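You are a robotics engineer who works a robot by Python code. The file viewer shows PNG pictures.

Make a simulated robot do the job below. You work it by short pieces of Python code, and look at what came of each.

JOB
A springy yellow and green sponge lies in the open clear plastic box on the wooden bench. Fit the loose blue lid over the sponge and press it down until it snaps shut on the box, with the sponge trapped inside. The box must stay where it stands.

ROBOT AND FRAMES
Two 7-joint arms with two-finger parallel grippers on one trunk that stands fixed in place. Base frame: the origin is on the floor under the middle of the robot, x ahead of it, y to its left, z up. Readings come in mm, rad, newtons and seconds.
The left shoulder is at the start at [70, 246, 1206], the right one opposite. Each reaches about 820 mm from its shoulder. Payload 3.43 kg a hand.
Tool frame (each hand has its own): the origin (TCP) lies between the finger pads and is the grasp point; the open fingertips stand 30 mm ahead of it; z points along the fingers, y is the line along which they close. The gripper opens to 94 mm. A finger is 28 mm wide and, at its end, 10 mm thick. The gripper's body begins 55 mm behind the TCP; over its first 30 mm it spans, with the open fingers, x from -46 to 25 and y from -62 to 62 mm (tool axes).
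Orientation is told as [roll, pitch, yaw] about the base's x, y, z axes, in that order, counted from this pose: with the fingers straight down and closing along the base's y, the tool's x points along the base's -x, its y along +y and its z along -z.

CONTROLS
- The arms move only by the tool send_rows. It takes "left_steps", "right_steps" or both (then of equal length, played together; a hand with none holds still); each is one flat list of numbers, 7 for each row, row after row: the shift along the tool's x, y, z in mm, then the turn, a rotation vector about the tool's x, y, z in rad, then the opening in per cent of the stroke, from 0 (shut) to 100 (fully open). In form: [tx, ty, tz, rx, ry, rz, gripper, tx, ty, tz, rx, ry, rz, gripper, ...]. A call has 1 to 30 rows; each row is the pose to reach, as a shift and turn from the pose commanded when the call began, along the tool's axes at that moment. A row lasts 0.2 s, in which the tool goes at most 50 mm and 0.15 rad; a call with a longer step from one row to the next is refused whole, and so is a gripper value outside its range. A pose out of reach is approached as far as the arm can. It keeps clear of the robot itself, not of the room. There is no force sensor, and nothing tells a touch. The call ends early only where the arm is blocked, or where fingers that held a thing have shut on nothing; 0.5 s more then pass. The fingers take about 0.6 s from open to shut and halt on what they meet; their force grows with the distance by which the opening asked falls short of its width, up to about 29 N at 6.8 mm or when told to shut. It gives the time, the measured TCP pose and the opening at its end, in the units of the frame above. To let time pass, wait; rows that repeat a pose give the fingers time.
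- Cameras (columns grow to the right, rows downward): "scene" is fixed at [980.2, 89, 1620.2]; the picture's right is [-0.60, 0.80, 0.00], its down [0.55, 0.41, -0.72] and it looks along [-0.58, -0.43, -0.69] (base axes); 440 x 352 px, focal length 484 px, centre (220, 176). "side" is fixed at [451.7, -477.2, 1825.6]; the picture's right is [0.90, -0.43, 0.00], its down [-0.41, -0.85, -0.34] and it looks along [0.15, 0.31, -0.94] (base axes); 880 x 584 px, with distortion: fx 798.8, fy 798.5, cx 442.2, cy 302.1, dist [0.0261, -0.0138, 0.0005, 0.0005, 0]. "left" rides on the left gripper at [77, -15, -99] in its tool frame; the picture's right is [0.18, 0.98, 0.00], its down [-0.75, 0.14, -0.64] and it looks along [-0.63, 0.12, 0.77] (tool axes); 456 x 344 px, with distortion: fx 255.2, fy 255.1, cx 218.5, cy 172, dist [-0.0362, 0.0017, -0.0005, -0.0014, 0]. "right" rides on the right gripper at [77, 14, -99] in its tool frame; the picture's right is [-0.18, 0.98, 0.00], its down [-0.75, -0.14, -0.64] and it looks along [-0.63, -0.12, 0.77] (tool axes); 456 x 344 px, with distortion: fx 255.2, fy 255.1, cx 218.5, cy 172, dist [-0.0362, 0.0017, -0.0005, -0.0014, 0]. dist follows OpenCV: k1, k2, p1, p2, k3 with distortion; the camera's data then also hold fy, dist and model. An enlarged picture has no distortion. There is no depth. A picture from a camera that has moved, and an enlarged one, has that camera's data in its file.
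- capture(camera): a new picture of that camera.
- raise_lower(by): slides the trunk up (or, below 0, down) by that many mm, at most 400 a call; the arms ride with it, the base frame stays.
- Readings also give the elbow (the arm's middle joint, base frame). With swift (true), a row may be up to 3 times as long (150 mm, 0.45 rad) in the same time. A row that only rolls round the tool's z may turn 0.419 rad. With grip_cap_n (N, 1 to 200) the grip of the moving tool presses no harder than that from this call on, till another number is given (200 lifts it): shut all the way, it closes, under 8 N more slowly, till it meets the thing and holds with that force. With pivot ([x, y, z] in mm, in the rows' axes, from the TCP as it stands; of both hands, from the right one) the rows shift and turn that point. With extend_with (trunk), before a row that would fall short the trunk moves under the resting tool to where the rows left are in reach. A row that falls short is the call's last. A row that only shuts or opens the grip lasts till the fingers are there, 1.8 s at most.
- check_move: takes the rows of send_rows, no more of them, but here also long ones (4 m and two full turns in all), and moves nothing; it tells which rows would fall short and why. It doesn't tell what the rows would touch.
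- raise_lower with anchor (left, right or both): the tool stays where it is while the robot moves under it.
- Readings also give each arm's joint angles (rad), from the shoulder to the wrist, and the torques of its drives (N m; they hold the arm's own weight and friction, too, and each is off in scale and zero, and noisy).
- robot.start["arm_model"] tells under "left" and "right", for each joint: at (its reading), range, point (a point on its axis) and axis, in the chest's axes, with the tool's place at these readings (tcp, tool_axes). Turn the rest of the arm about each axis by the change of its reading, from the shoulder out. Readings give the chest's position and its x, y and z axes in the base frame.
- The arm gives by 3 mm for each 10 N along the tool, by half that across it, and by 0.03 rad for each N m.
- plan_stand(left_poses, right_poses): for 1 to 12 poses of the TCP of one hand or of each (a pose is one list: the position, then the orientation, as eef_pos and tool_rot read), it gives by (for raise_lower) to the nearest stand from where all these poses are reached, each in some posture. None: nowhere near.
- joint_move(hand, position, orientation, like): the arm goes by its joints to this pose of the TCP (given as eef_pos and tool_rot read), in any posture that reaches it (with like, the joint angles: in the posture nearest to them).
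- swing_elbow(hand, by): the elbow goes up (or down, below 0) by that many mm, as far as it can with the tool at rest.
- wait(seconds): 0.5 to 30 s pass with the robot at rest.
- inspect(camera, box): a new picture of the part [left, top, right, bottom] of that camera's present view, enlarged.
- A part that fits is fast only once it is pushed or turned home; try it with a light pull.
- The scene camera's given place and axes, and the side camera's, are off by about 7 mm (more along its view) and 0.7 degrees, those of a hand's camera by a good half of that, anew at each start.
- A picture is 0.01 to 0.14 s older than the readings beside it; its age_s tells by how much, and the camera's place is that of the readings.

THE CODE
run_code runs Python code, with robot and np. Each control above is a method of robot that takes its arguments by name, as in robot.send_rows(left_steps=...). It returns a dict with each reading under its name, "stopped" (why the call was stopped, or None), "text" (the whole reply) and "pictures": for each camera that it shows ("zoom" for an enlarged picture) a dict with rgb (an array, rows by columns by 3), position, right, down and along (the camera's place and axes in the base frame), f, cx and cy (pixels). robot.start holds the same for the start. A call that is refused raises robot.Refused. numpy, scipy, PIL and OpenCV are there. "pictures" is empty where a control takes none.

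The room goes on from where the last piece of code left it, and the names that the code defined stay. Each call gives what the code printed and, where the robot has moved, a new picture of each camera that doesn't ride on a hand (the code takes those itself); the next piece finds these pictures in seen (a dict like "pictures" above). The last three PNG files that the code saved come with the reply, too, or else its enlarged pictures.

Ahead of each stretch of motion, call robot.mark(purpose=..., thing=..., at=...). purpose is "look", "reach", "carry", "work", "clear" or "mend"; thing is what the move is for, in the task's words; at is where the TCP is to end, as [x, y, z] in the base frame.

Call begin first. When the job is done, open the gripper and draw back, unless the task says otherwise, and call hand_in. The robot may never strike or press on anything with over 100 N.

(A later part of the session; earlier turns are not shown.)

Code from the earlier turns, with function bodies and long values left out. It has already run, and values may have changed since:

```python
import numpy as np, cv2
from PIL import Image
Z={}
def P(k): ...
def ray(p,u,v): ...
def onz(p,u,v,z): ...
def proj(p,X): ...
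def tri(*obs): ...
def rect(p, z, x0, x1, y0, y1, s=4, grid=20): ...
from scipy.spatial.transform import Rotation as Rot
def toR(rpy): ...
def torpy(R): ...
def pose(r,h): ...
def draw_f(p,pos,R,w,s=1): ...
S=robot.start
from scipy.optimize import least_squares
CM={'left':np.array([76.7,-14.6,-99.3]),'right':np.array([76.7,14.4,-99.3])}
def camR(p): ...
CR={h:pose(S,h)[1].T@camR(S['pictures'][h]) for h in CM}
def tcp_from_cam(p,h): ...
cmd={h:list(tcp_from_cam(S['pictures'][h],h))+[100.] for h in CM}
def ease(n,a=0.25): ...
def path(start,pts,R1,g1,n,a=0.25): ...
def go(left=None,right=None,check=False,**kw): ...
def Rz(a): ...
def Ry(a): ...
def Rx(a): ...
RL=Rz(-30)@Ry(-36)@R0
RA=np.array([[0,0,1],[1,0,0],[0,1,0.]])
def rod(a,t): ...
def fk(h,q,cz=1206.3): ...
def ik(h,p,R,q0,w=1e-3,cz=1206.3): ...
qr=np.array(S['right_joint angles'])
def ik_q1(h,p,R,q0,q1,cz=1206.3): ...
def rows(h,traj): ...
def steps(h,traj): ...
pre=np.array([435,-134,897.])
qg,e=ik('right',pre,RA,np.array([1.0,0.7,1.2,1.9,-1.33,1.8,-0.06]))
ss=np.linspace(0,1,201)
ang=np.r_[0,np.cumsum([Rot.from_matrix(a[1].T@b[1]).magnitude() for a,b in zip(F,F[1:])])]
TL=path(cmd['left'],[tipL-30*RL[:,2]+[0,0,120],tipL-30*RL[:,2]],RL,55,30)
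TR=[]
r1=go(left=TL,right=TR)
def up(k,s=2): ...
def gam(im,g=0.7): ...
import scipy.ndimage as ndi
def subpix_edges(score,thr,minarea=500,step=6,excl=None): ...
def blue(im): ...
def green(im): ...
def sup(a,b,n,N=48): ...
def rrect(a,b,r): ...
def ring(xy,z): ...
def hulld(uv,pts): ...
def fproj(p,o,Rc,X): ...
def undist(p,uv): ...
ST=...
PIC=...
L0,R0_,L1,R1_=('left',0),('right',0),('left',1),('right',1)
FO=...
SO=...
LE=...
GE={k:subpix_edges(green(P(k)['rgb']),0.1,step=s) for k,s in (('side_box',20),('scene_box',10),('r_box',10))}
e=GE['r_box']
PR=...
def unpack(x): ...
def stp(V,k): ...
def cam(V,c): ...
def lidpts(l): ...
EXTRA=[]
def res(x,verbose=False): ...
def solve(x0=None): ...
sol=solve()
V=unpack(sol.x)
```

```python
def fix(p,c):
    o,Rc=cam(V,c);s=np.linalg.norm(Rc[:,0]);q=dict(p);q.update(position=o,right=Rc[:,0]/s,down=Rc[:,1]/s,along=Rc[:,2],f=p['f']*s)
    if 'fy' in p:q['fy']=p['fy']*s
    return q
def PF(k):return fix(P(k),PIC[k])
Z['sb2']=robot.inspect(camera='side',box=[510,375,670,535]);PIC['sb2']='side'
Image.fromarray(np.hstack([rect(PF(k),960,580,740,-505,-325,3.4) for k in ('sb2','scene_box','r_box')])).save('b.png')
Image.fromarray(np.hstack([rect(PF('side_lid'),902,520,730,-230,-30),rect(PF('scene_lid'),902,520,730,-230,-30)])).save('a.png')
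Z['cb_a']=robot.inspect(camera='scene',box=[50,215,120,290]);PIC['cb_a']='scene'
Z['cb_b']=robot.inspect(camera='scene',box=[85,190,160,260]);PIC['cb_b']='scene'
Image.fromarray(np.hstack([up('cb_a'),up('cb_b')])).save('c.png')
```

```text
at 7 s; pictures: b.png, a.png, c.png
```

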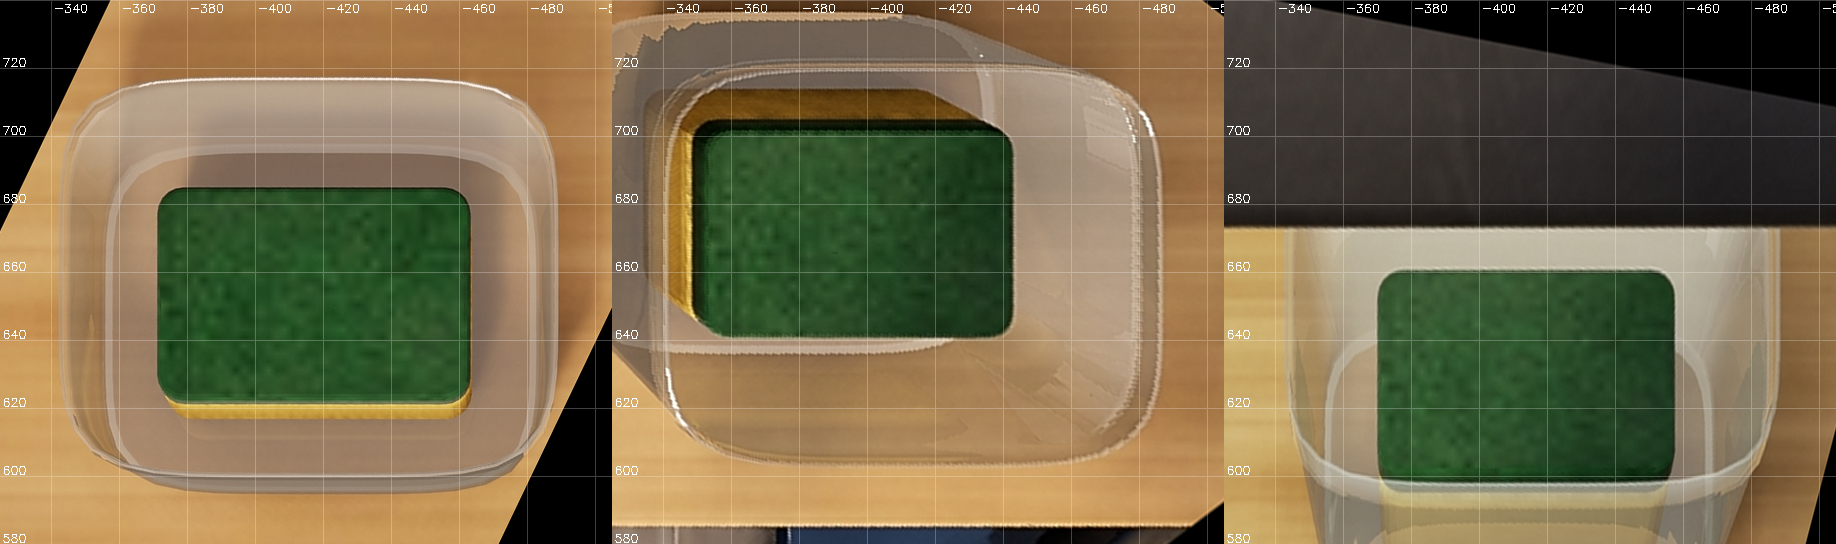

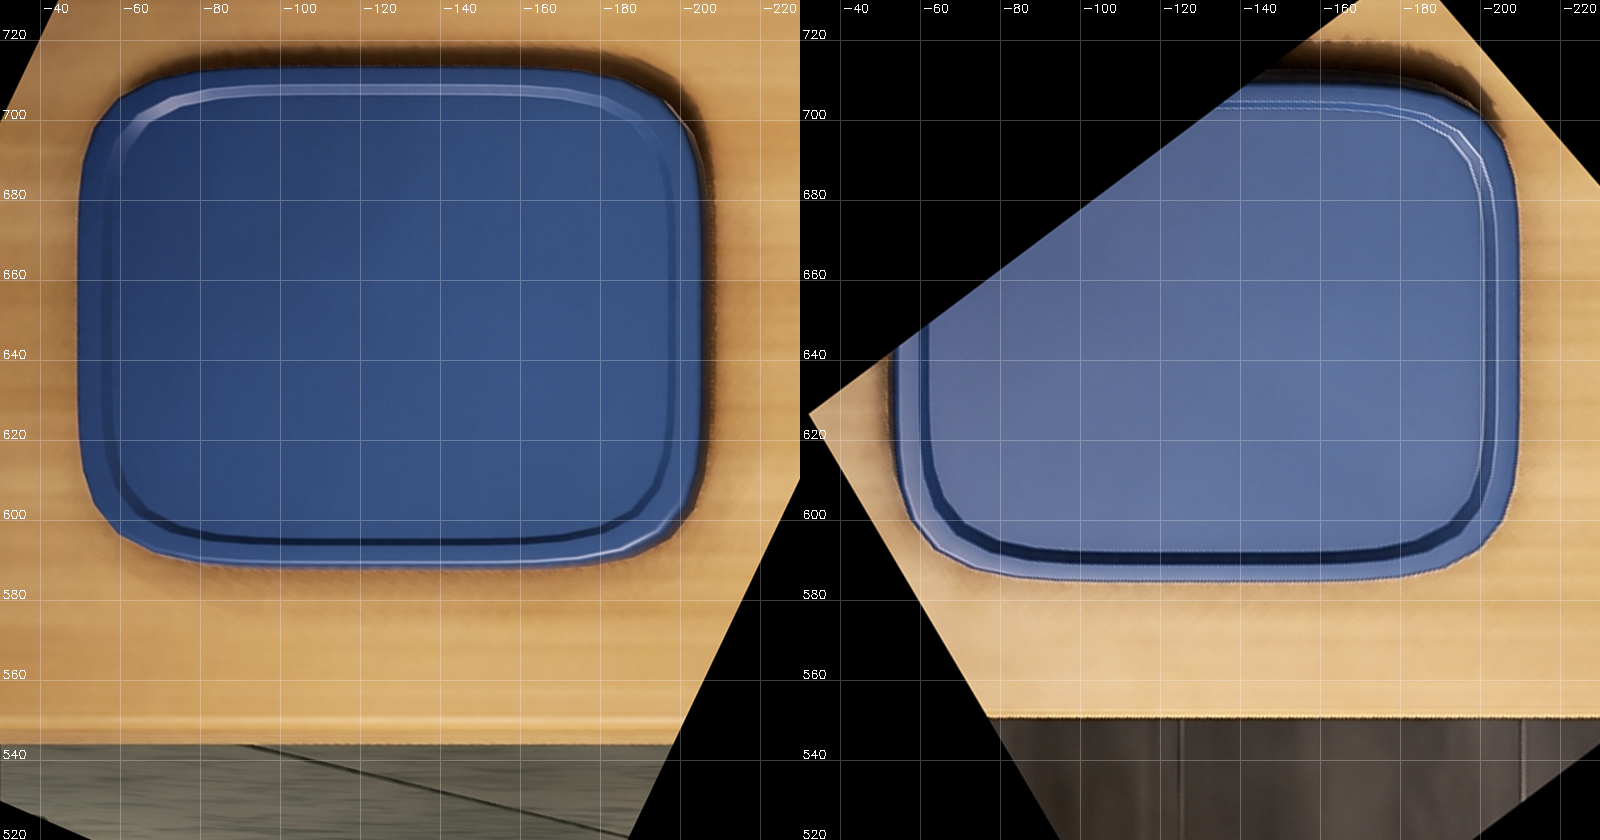

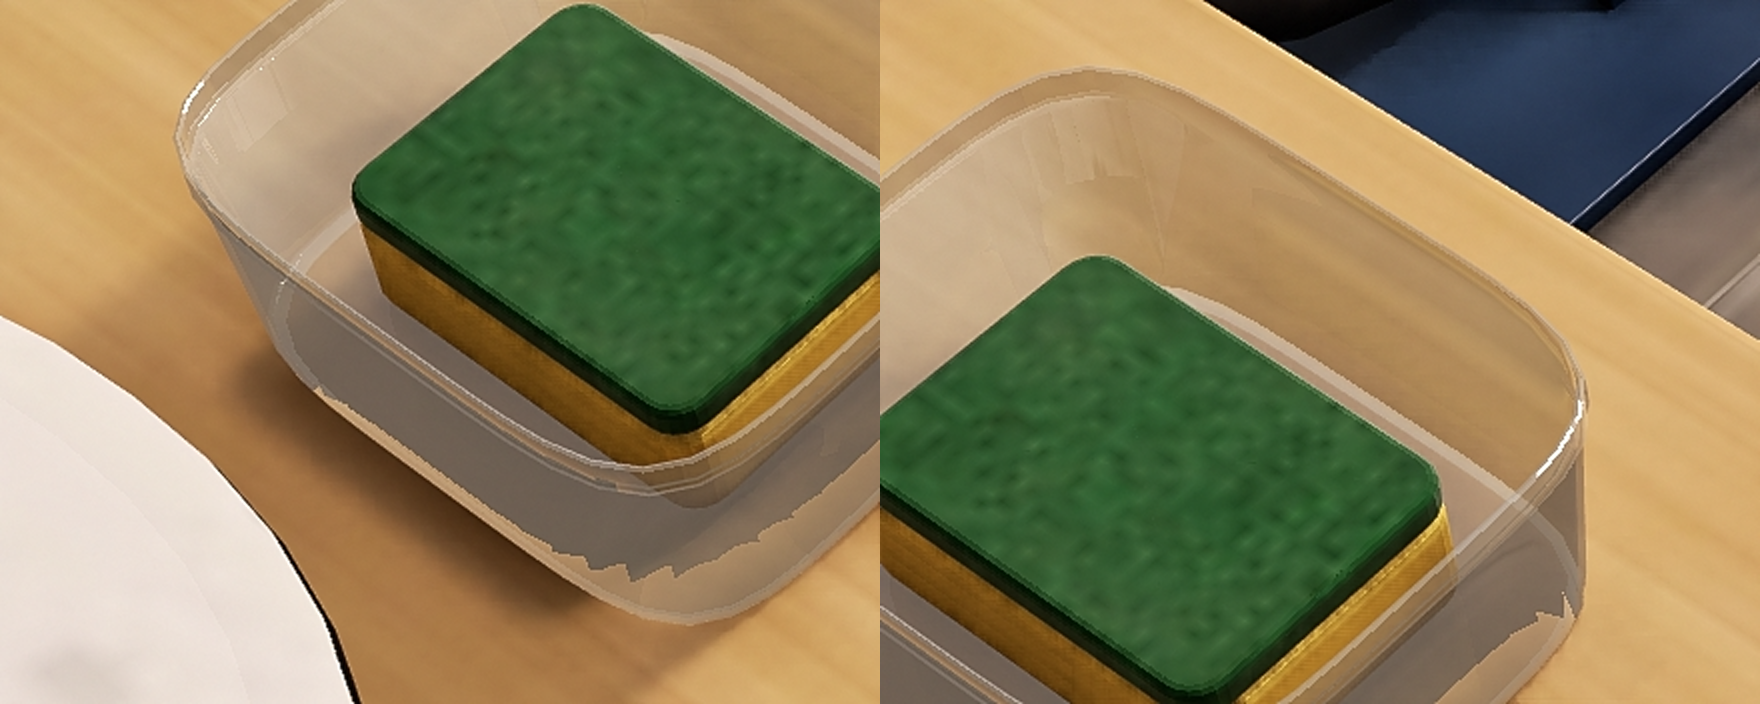

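```python
BOX=np.array([659.5,-415.8,956.2])
p0=cmd['left'][0].copy()
pc=p0+[18,-3,-20.6]
T1=path(cmd['left'],[p0+[18,-3,-8],pc],RL,55,5,0.35)
T2=path(T1[-1],[pc+[-75,0,0]],RL,55,9,0.35)
go(left=T1+T2,check=True)
robot.mark(purpose='work',thing='blue lid',at=[float(x) for x in T2[-1][0]])
r2=go(left=T1+T2)
for c in ['left','right']:
    Z[c+'2']=robot.capture(camera=c)
    print(c,tcp_from_cam(P(c+'2'),c)[0])
Image.fromarray(gam(np.hstack([up('left2'),up('right2')]))).save('a.png')
Z['s2']=robot.inspect(camera='side',box=[290,155,530,315]);PIC['s2']='side'
Image.fromarray(rect(PF('s2'),906,480,720,-240,-20)).save('b.png')
```

```text
every row is in reach
stopped None t 9.7
left cmd [ 587.729 -126.183  938.671] read [ 592.2 -124.5  940.7] drot [-0.006 -0.011  0.001] w 51.8 
 q [1.962, -0.267, 0.674, 1.262, -1.365, -0.478, 1.265] tau [11.54, 2.26, 3.02, -1.98, 0.34, -0.02, -0.15] elbow [332.5, 151.9, 1285.1]
chest [0.1, 0.6, 1206.5]
left [ 591.151 -124.044  942.719]
right [ 433.495 -131.592  892.903]
at 10 s; pictures: scene, side, a.png, b.png
```

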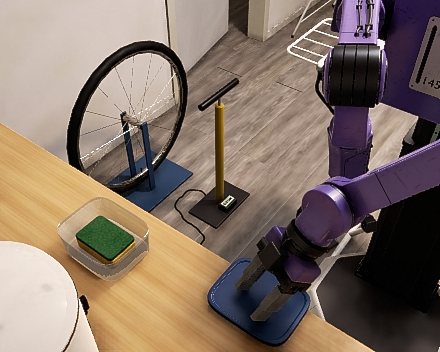

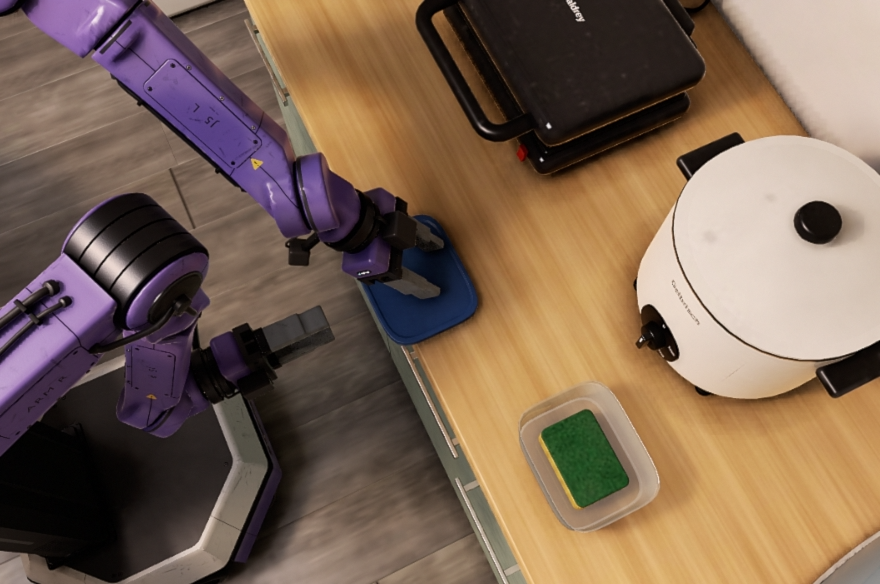

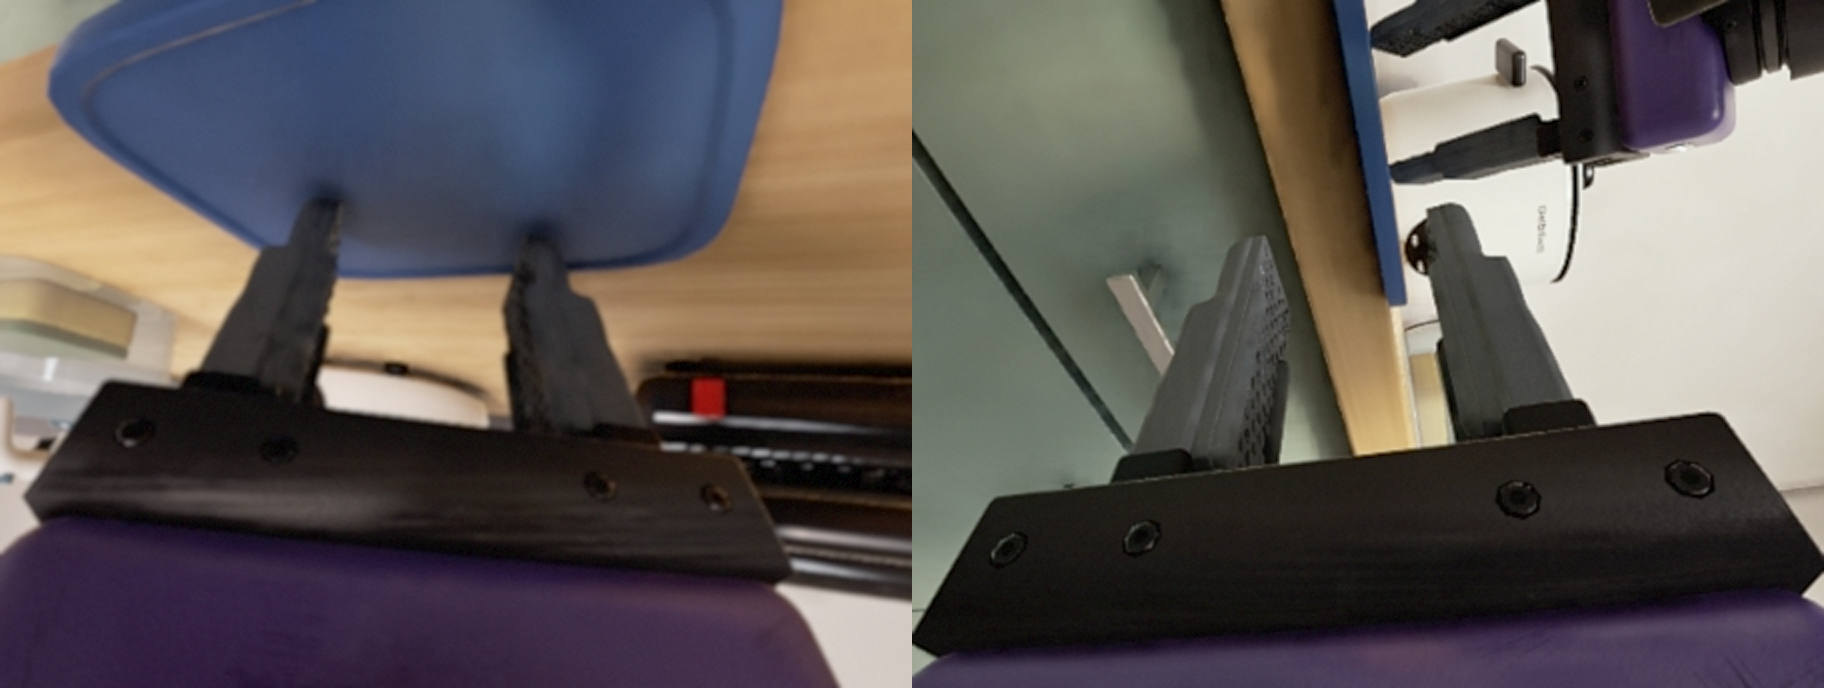

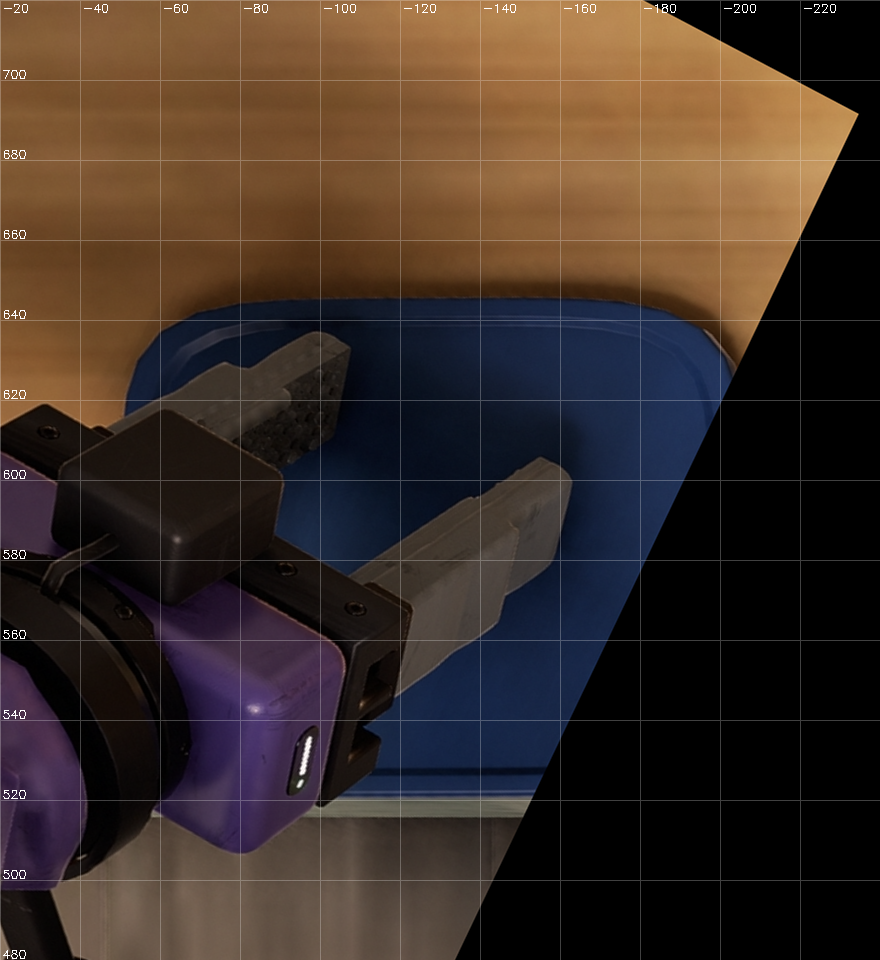

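```python
pl=cmd['left'][0].copy()
TL=path(cmd['left'],[pl+[0,0,70],[545,-35,1075]],RL,55,10,0.3)
pr_=cmd['right'][0].copy()
pg=pr_+[70.5,3.0,10.6]
TR=[tuple(cmd['right'])]*2+path(cmd['right'],[pr_+[30,3,10.6],pg],RA,36,8,0.35)
robot.mark(purpose='reach',thing='blue lid',at=[float(x) for x in pg])
r3=go(left=TL,right=TR)
Z['right3']=robot.capture(camera='right');print(tcp_from_cam(P('right3'),'right')[0],fk('right',r3['right_joint angles'])[0])
Z['r3a']=robot.inspect(camera='right',box=[120,50,340,216])
Image.fromarray(gam(np.hstack([up('right3'),up('r3a')[:688]]))).save('a.png')
Z['s3']=robot.inspect(camera='side',box=[290,205,510,355]);PIC['s3']='side'
Image.fromarray(rect(PF('s3'),909,470,670,-230,-30)).save('b.png')
```

```text
stopped None t 12.1
left cmd [ 545.  -35. 1075.] read [ 545.4  -33.6 1074.1] drot [-0.005 -0.    -0.001] w 51.9 
 q [2.346, 0.147, 0.812, 1.78, -1.29, -0.606, 1.206] tau [14.97, 4.15, 4.9, -5.61, -0.12, 0.02, -0.18] elbow [290.3, 265.8, 1392.7]
right cmd [ 505.5 -131.   907.6] read [ 505.2 -131.2  906.2] drot [-0.003  0.002  0.005] w 34.2 
 q [1.758, -0.108, 0.269, 1.939, -0.646, 2.231, 0.557] tau [17.83, 0.75, 2.26, -0.02, -0.16, 0.37, 0.04] elbow [355.3, -204.4, 1232.9]
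chest [-0.1, -0.9, 1205.9]
[ 504.589 -130.145  906.807] [ 505.495 -130.629  907.375]
at 12 s; pictures: scene, side, a.png, b.png
```

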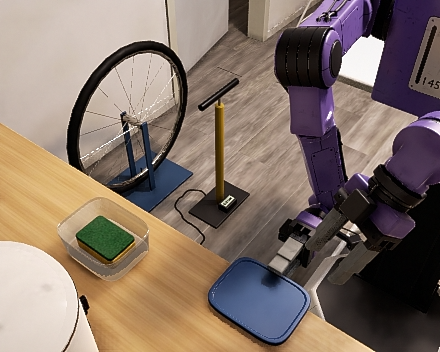

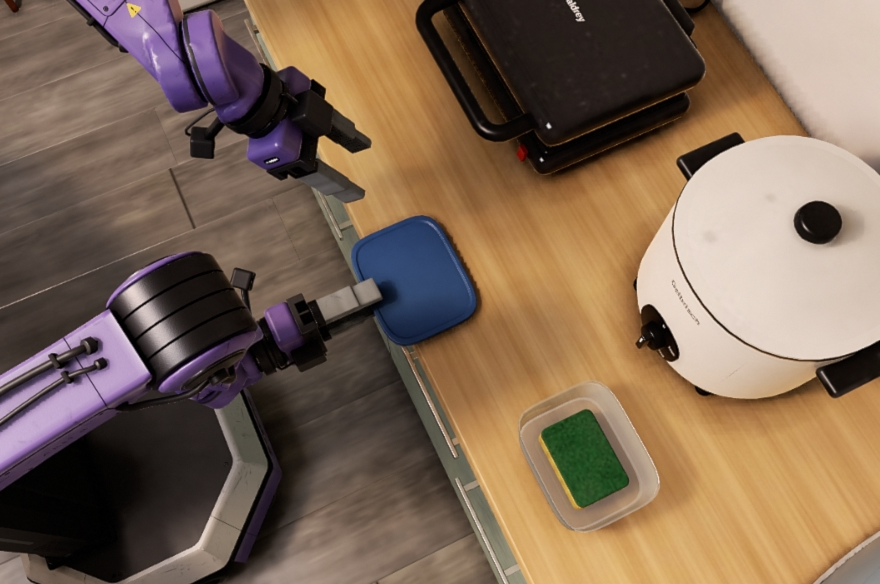

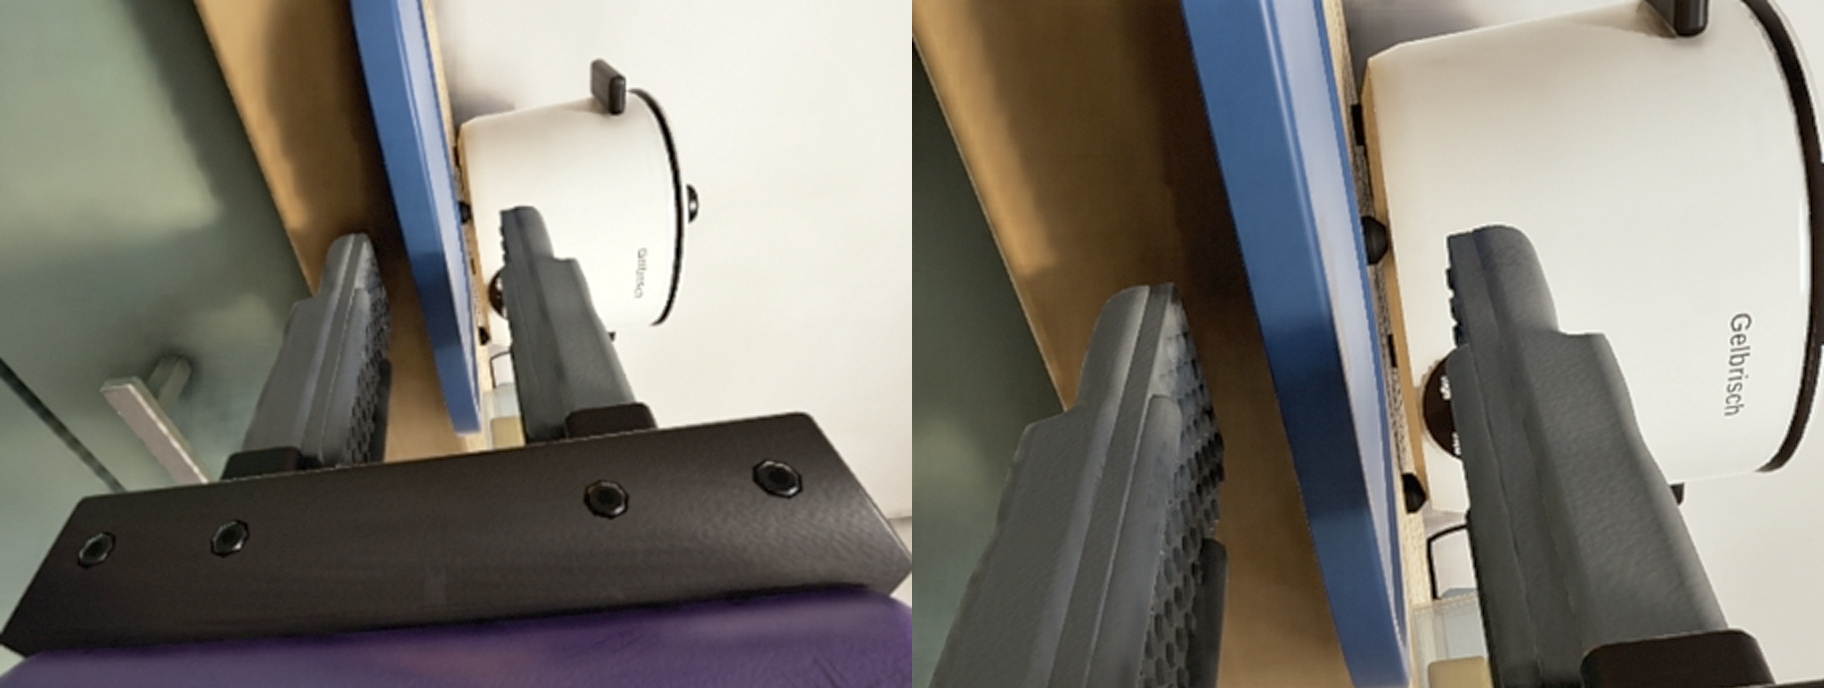

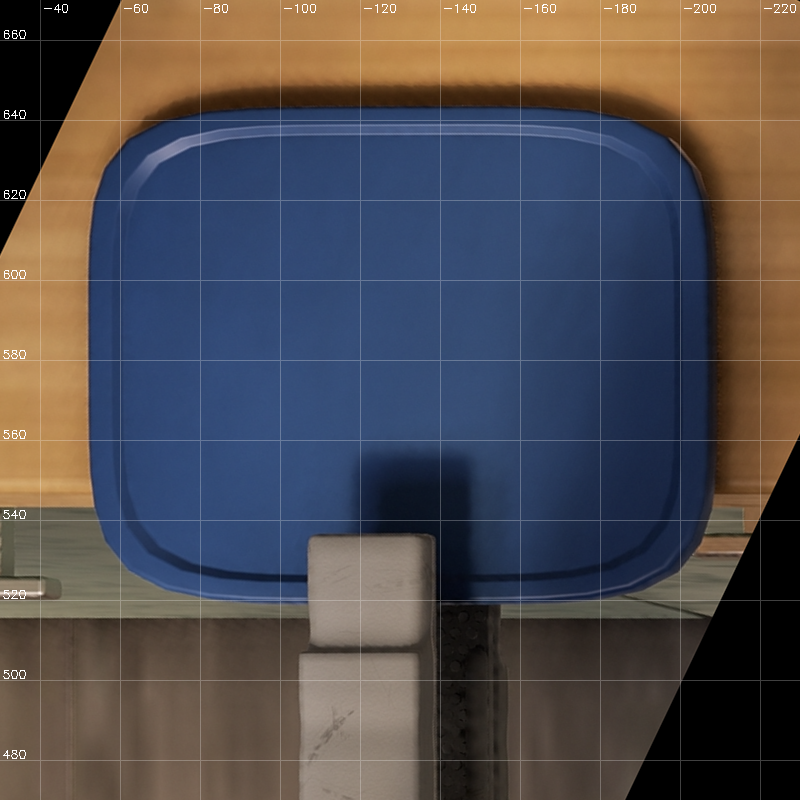

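```python
robot.mark(purpose='reach',thing='blue lid',at=[float(x) for x in pg])
r4=go(right=[(pg+[0,0,-0.5],RA,18),(pg+[0,0,-0.5],RA,0)])
Z['right4']=robot.capture(camera='right');print(tcp_from_cam(P('right4'),'right')[0],fk('right',r4['right_joint angles'])[0])
Z['r4a']=robot.inspect(camera='right',box=[120,50,340,216])
Image.fromarray(gam(np.hstack([up('right4'),up('r4a')[:688]]))).save('a.png')
Z['s4']=robot.inspect(camera='side',box=[290,205,510,355]);PIC['s4']='side'
Image.fromarray(rect(PF('s4'),909,470,670,-230,-30)).save('b.png')
ph=np.array([584,-417,1003.])
TC=path(cmd['right'],[pg+[0,0,120],[560,-260,1030],ph+[0,0,25],ph],RA,0,18,0.3)
print(np.array([t[0] for t in TC]),steps('right',TC).max(0))
go(right=TC+[(ph+[0,0,-30],Ry(7)@RA,0),(ph+[-30,0,-30],Ry(7)@RA,0)],check=True)
```

```text
stopped None t 13.1
right cmd [ 505.5 -131.   907.1] read [ 504.  -130.8  906. ] drot [-0.003  0.002  0.005] w 8.5 
 q [1.756, -0.11, 0.267, 1.943, -0.648, 2.236, 0.557] tau [16.97, 0.08, 1.9, -0.15, -0.15, 0.51, -0.01] elbow [355.3, -204.4, 1232.9]
chest [-0.2, -0.6, 1205.9]
[ 504.102 -129.935  906.846] [ 503.462 -131.022  906.237]
[[ 505.518 -131.042  910.635]
 [ 505.776 -131.664  920.726]
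 [ 506.841 -134.286  936.086]
 [ 509.502 -141.071  954.779]
 [ 514.562 -154.603  974.491]
 [ 522.291 -176.552  992.35 ]
 [ 531.354 -204.081 1005.395]
 [ 540.961 -235.397 1014.209]
 [ 550.511 -268.903 1019.548]
 [ 559.489 -302.925 1022.048]
 [ 567.47  -335.705 1022.214]
 [ 574.112 -365.407 1020.427]
 [ 579.1   -389.789 1017.007]
 [ 581.994 -405.215 1012.927]
 [ 583.368 -413.115 1009.013]
 [ 583.876 -416.212 1005.81 ]
 [ 583.992 -416.95  1003.721]
 [ 584.    -417.    1003.   ]] [35.275  0.   ]
every row is in reach
at 13 s; pictures: scene, side, a.png, b.png
```

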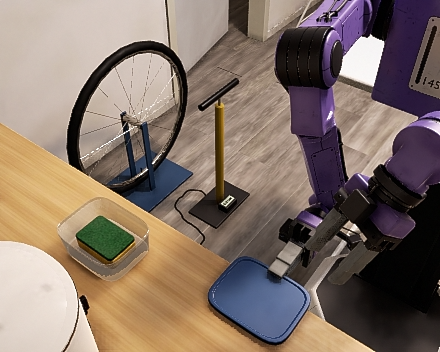

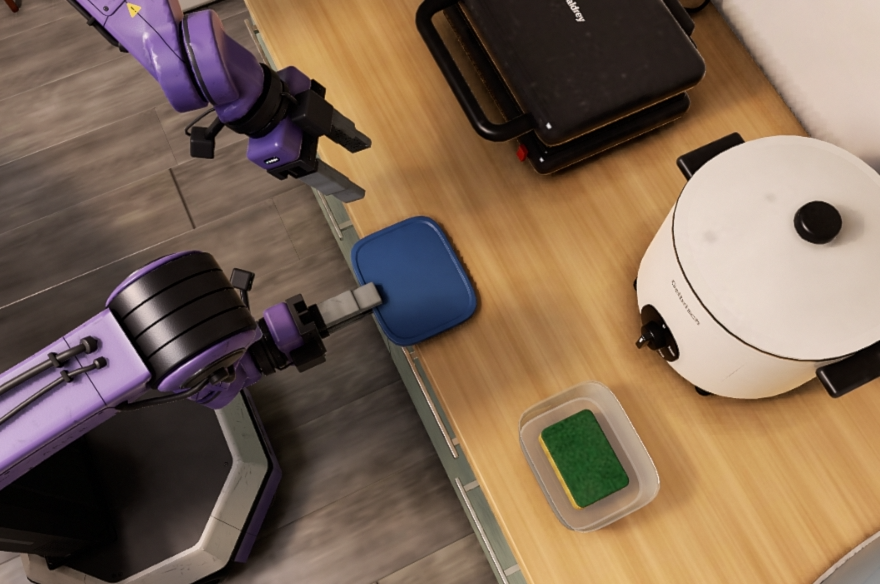

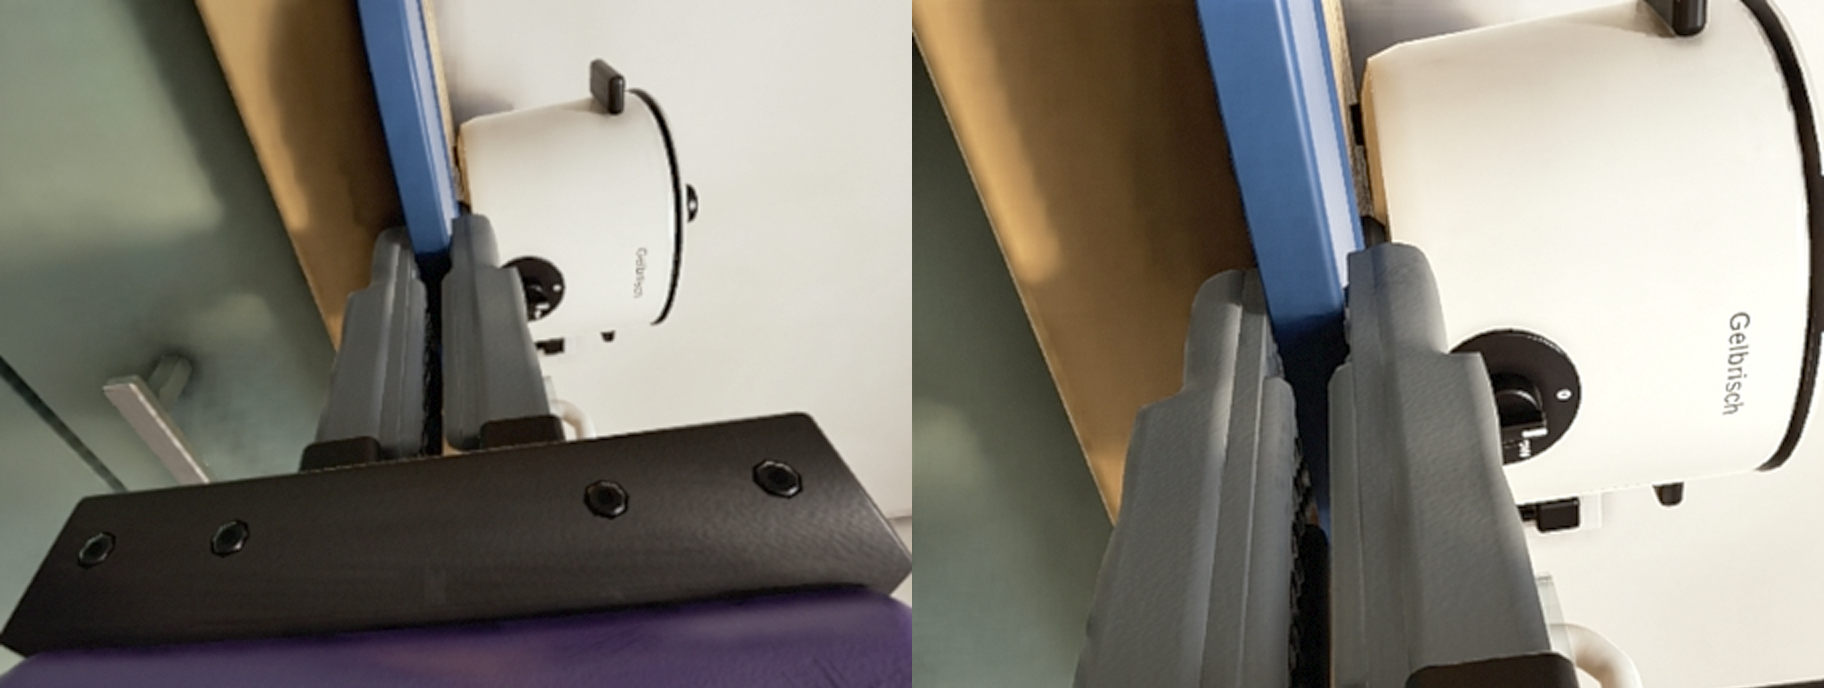

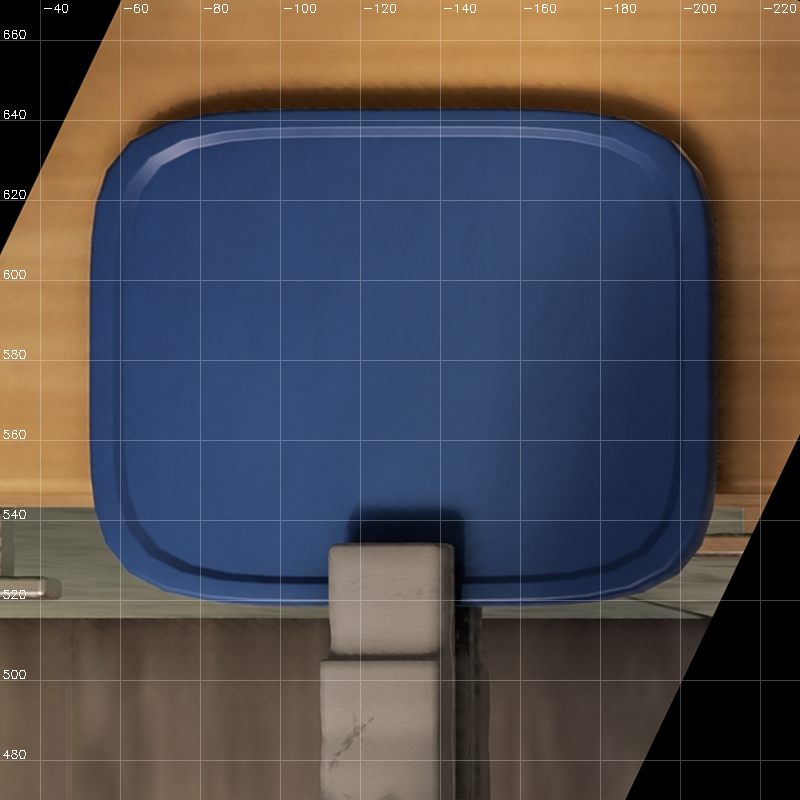

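```python
RP=Ry(6)@RA
ph=np.array([585,-417,998.])
TC=path(cmd['right'],[pg+[0,0,120],[560,-260,1030],ph+[0,0,28],ph],RA,0,18,0.3)
TC=[(p,Ry(6*np.clip((i-3)/13,0,1))@RA,0) for i,(p,R,g) in enumerate(TC)]
robot.mark(purpose='carry',thing='blue lid',at=[float(x) for x in ph])
r5=go(right=TC)
def shots(n,r):
    Z[f'right{n}']=robot.capture(camera='right');pc=tcp_from_cam(P(f'right{n}'),'right');print(pc[0],fk('right',r['right_joint angles'])[0],Rot.from_matrix(pc[1]@cmd['right'][1].T).as_rotvec())
    ST[('right',n)]=((pc[0]+pose(r,'right')[0])/2,pose(r,'right')[1],r['right_gripper_width'])
    Z[f'r{n}a']=robot.inspect(camera='right',box=[120,0,300,136])
    Z[f'r{n}b']=robot.inspect(camera='right',box=[130,100,310,236])
    Z[f's{n}']=robot.inspect(camera='side',box=[470,370,700,550])
    Z[f'c{n}']=robot.inspect(camera='scene',box=[35,165,185,285])
    for k in (f'right{n}',f'r{n}a',f'r{n}b'):PIC[k]=('right',n)
    PIC[f's{n}']='side';PIC[f'c{n}']='scene'
    Image.fromarray(gam(np.hstack([up(f'r{n}a'),up(f'r{n}b')]),.85)).save('a.png')
    Image.fromarray(np.hstack([np.pad(P(f's{n}')['rgb'],((0,124),(0,0),(0,0))),up(f'c{n}')])).save('b.png')
    Image.fromarray(up(f'right{n}')).save('c.png')
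shots(5,r5)
```

```text
stopped None t 17.2
right cmd [ 585. -417.  998.] read [ 585.3 -415.8  996.7] drot [0.003 0.    0.001] w 8.5 
 q [2.211, 0.503, -0.22, 1.895, -0.97, 1.44, 1.192] tau [17.38, -4.18, 1.56, -2.68, 0.07, 0.82, 0.07] elbow [286.5, -391.9, 1333.4]
chest [0.0, -0.8, 1205.9]
[ 585.246 -415.317  996.808] [ 584.801 -415.522  996.208] [ 0.005 -0.002  0.001]
at 17 s; pictures: scene, side, a.png, b.png, c.png
```

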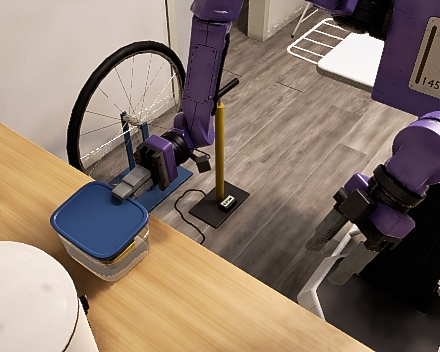

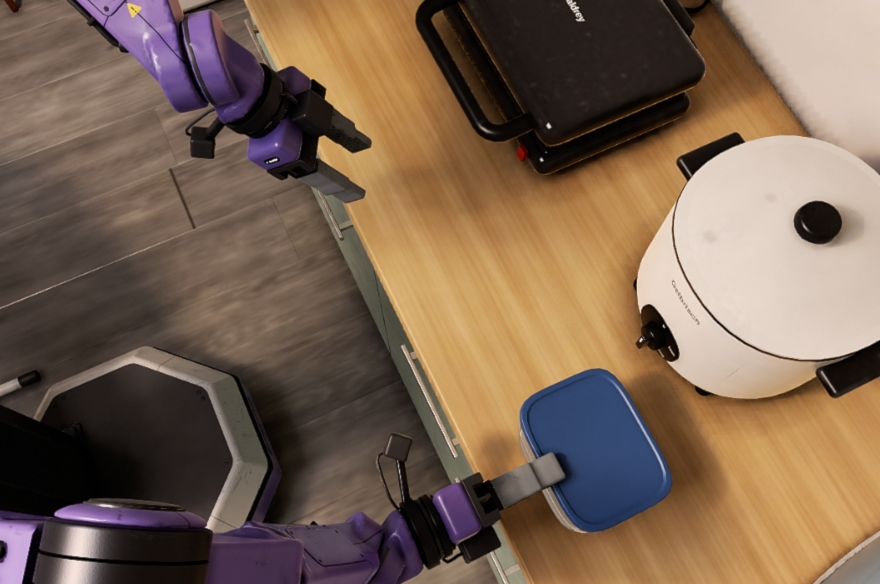

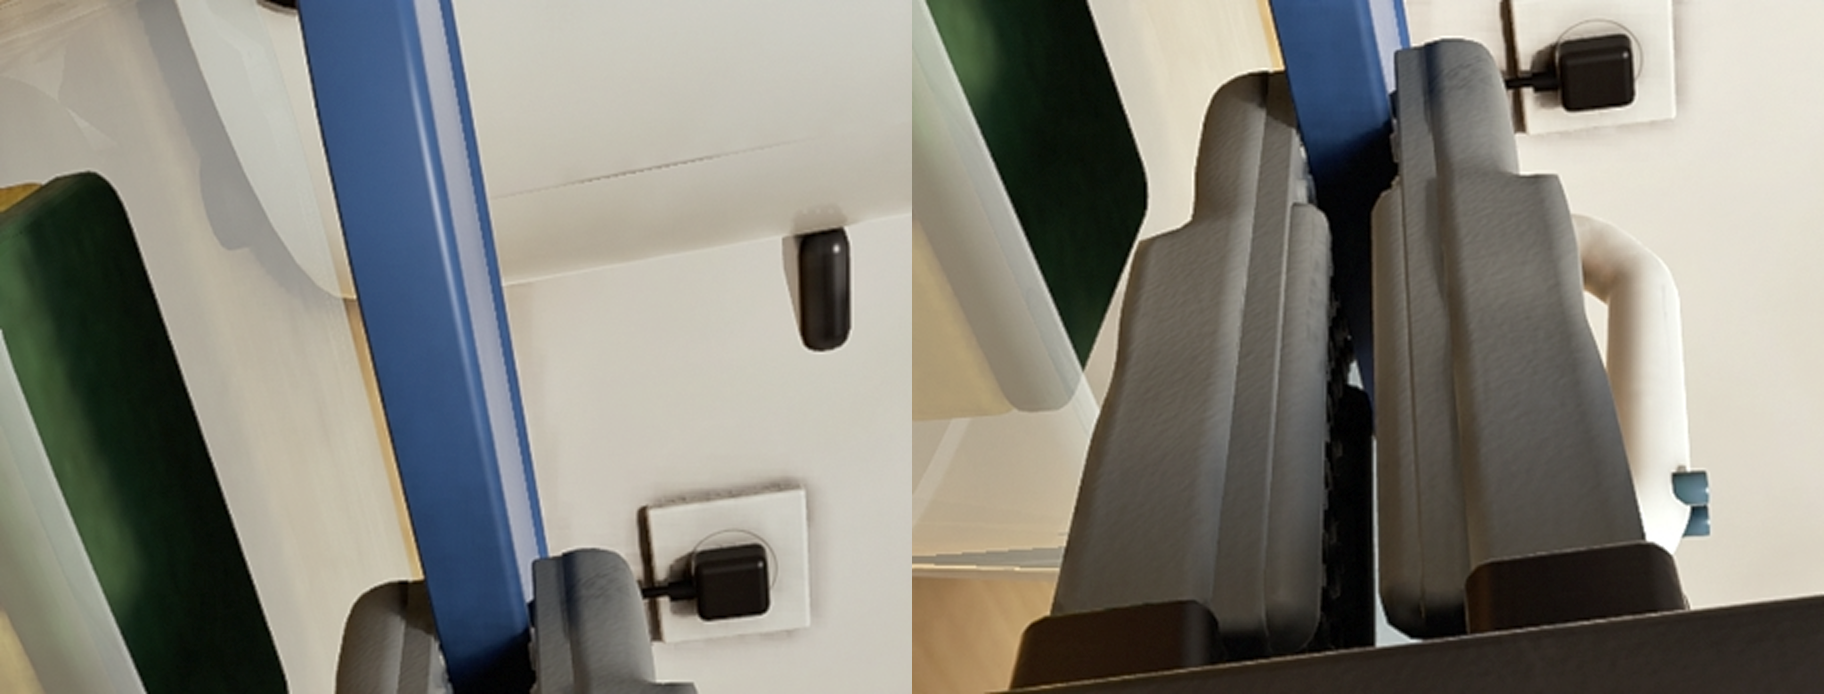

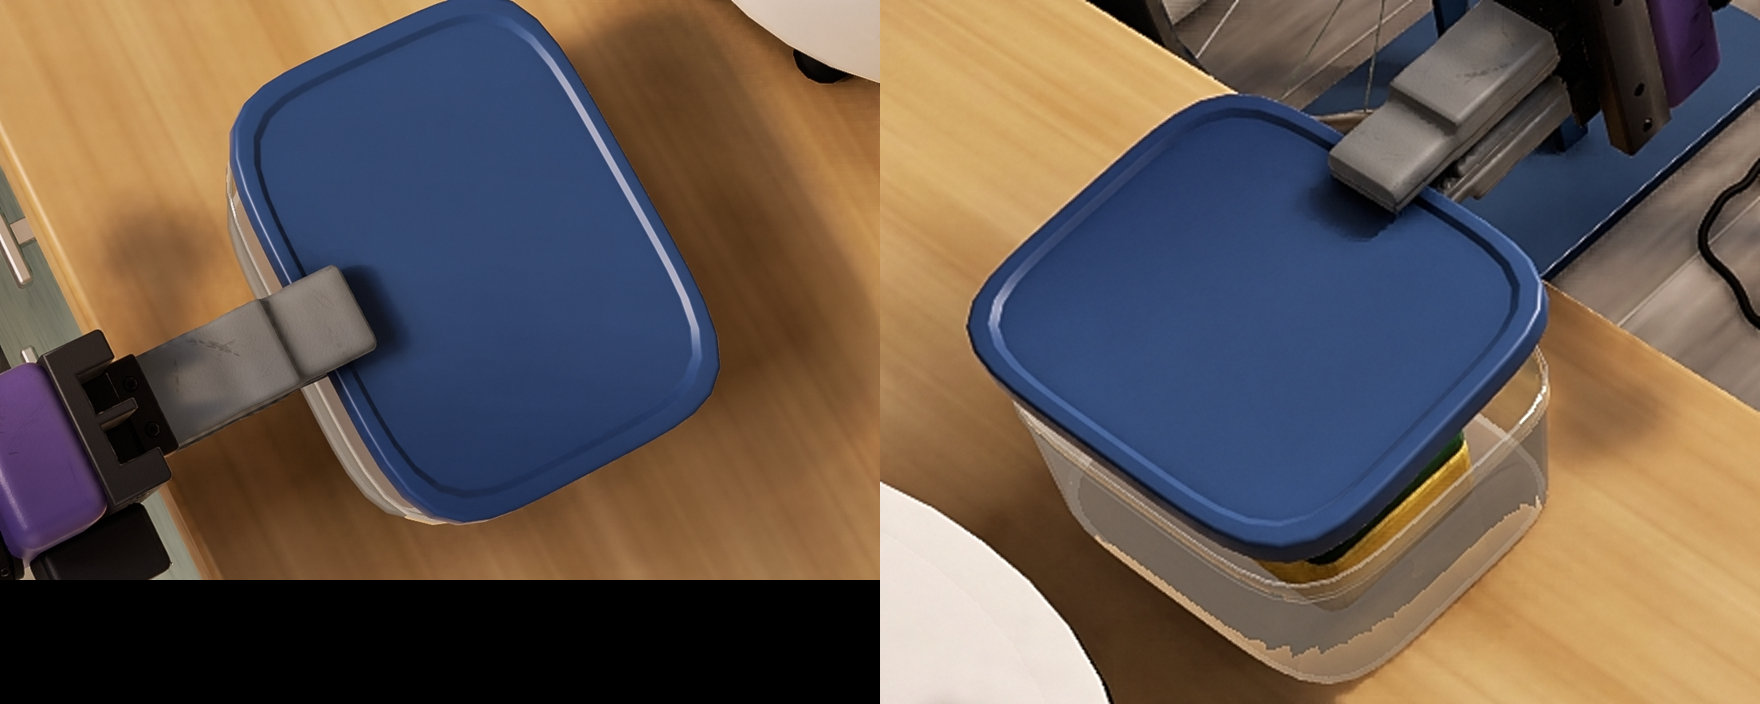

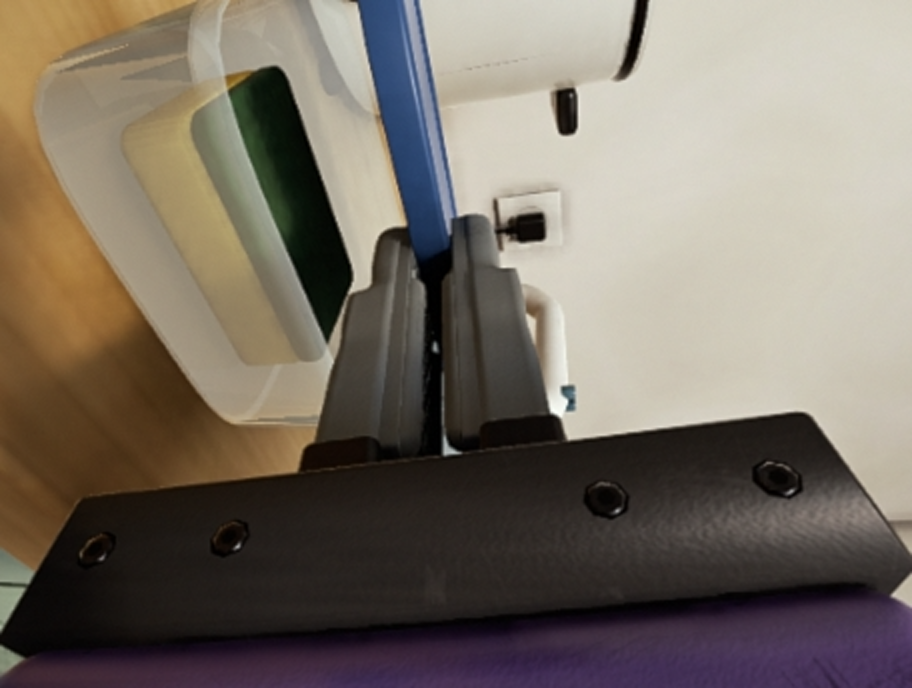

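```python
Z['s5']=robot.inspect(camera='side',box=[470,360,700,545])
Z['r5c']=robot.inspect(camera='right',box=[10,0,200,143]);PIC['r5c']=('right',5)
Z['r5d']=robot.inspect(camera='right',box=[40,90,220,226]);PIC['r5d']=('right',5)
def overlay(k,curves,s=2,g=.85):
    p=PF(k);im=gam(up(k,s),g).copy()
    for X,col in curves:
        for u in proj(p,X)*s-.5:cv2.circle(im,tuple(np.round(u*16).astype(int)),20,col,-1,cv2.LINE_AA,4)
    return im
def dense(xy,n=3):
    return np.vstack([xy+(np.roll(xy,-1,0)-xy)*t for t in np.arange(n)/n])
rim=ring(dense(sup(59,73.3,5)),0)+BOX
l=V['sp'];spo=ring(dense(rrect(*l[4:7]),6),0)+l[:3]
Image.fromarray(np.hstack([overlay(k,[(rim,(255,0,0)),(spo,(255,255,0))]) for k in ('r5c','r5d')])).save('a.png')
Image.fromarray(np.hstack([overlay(k,[(rim,(255,0,0))]) for k in ('cb_a','cb_b')])).save('b.png')
Image.fromarray(overlay('sb2',[(rim,(255,0,0))])).save('c.png')
```

```text
at 17 s; pictures: a.png, b.png, c.png
```

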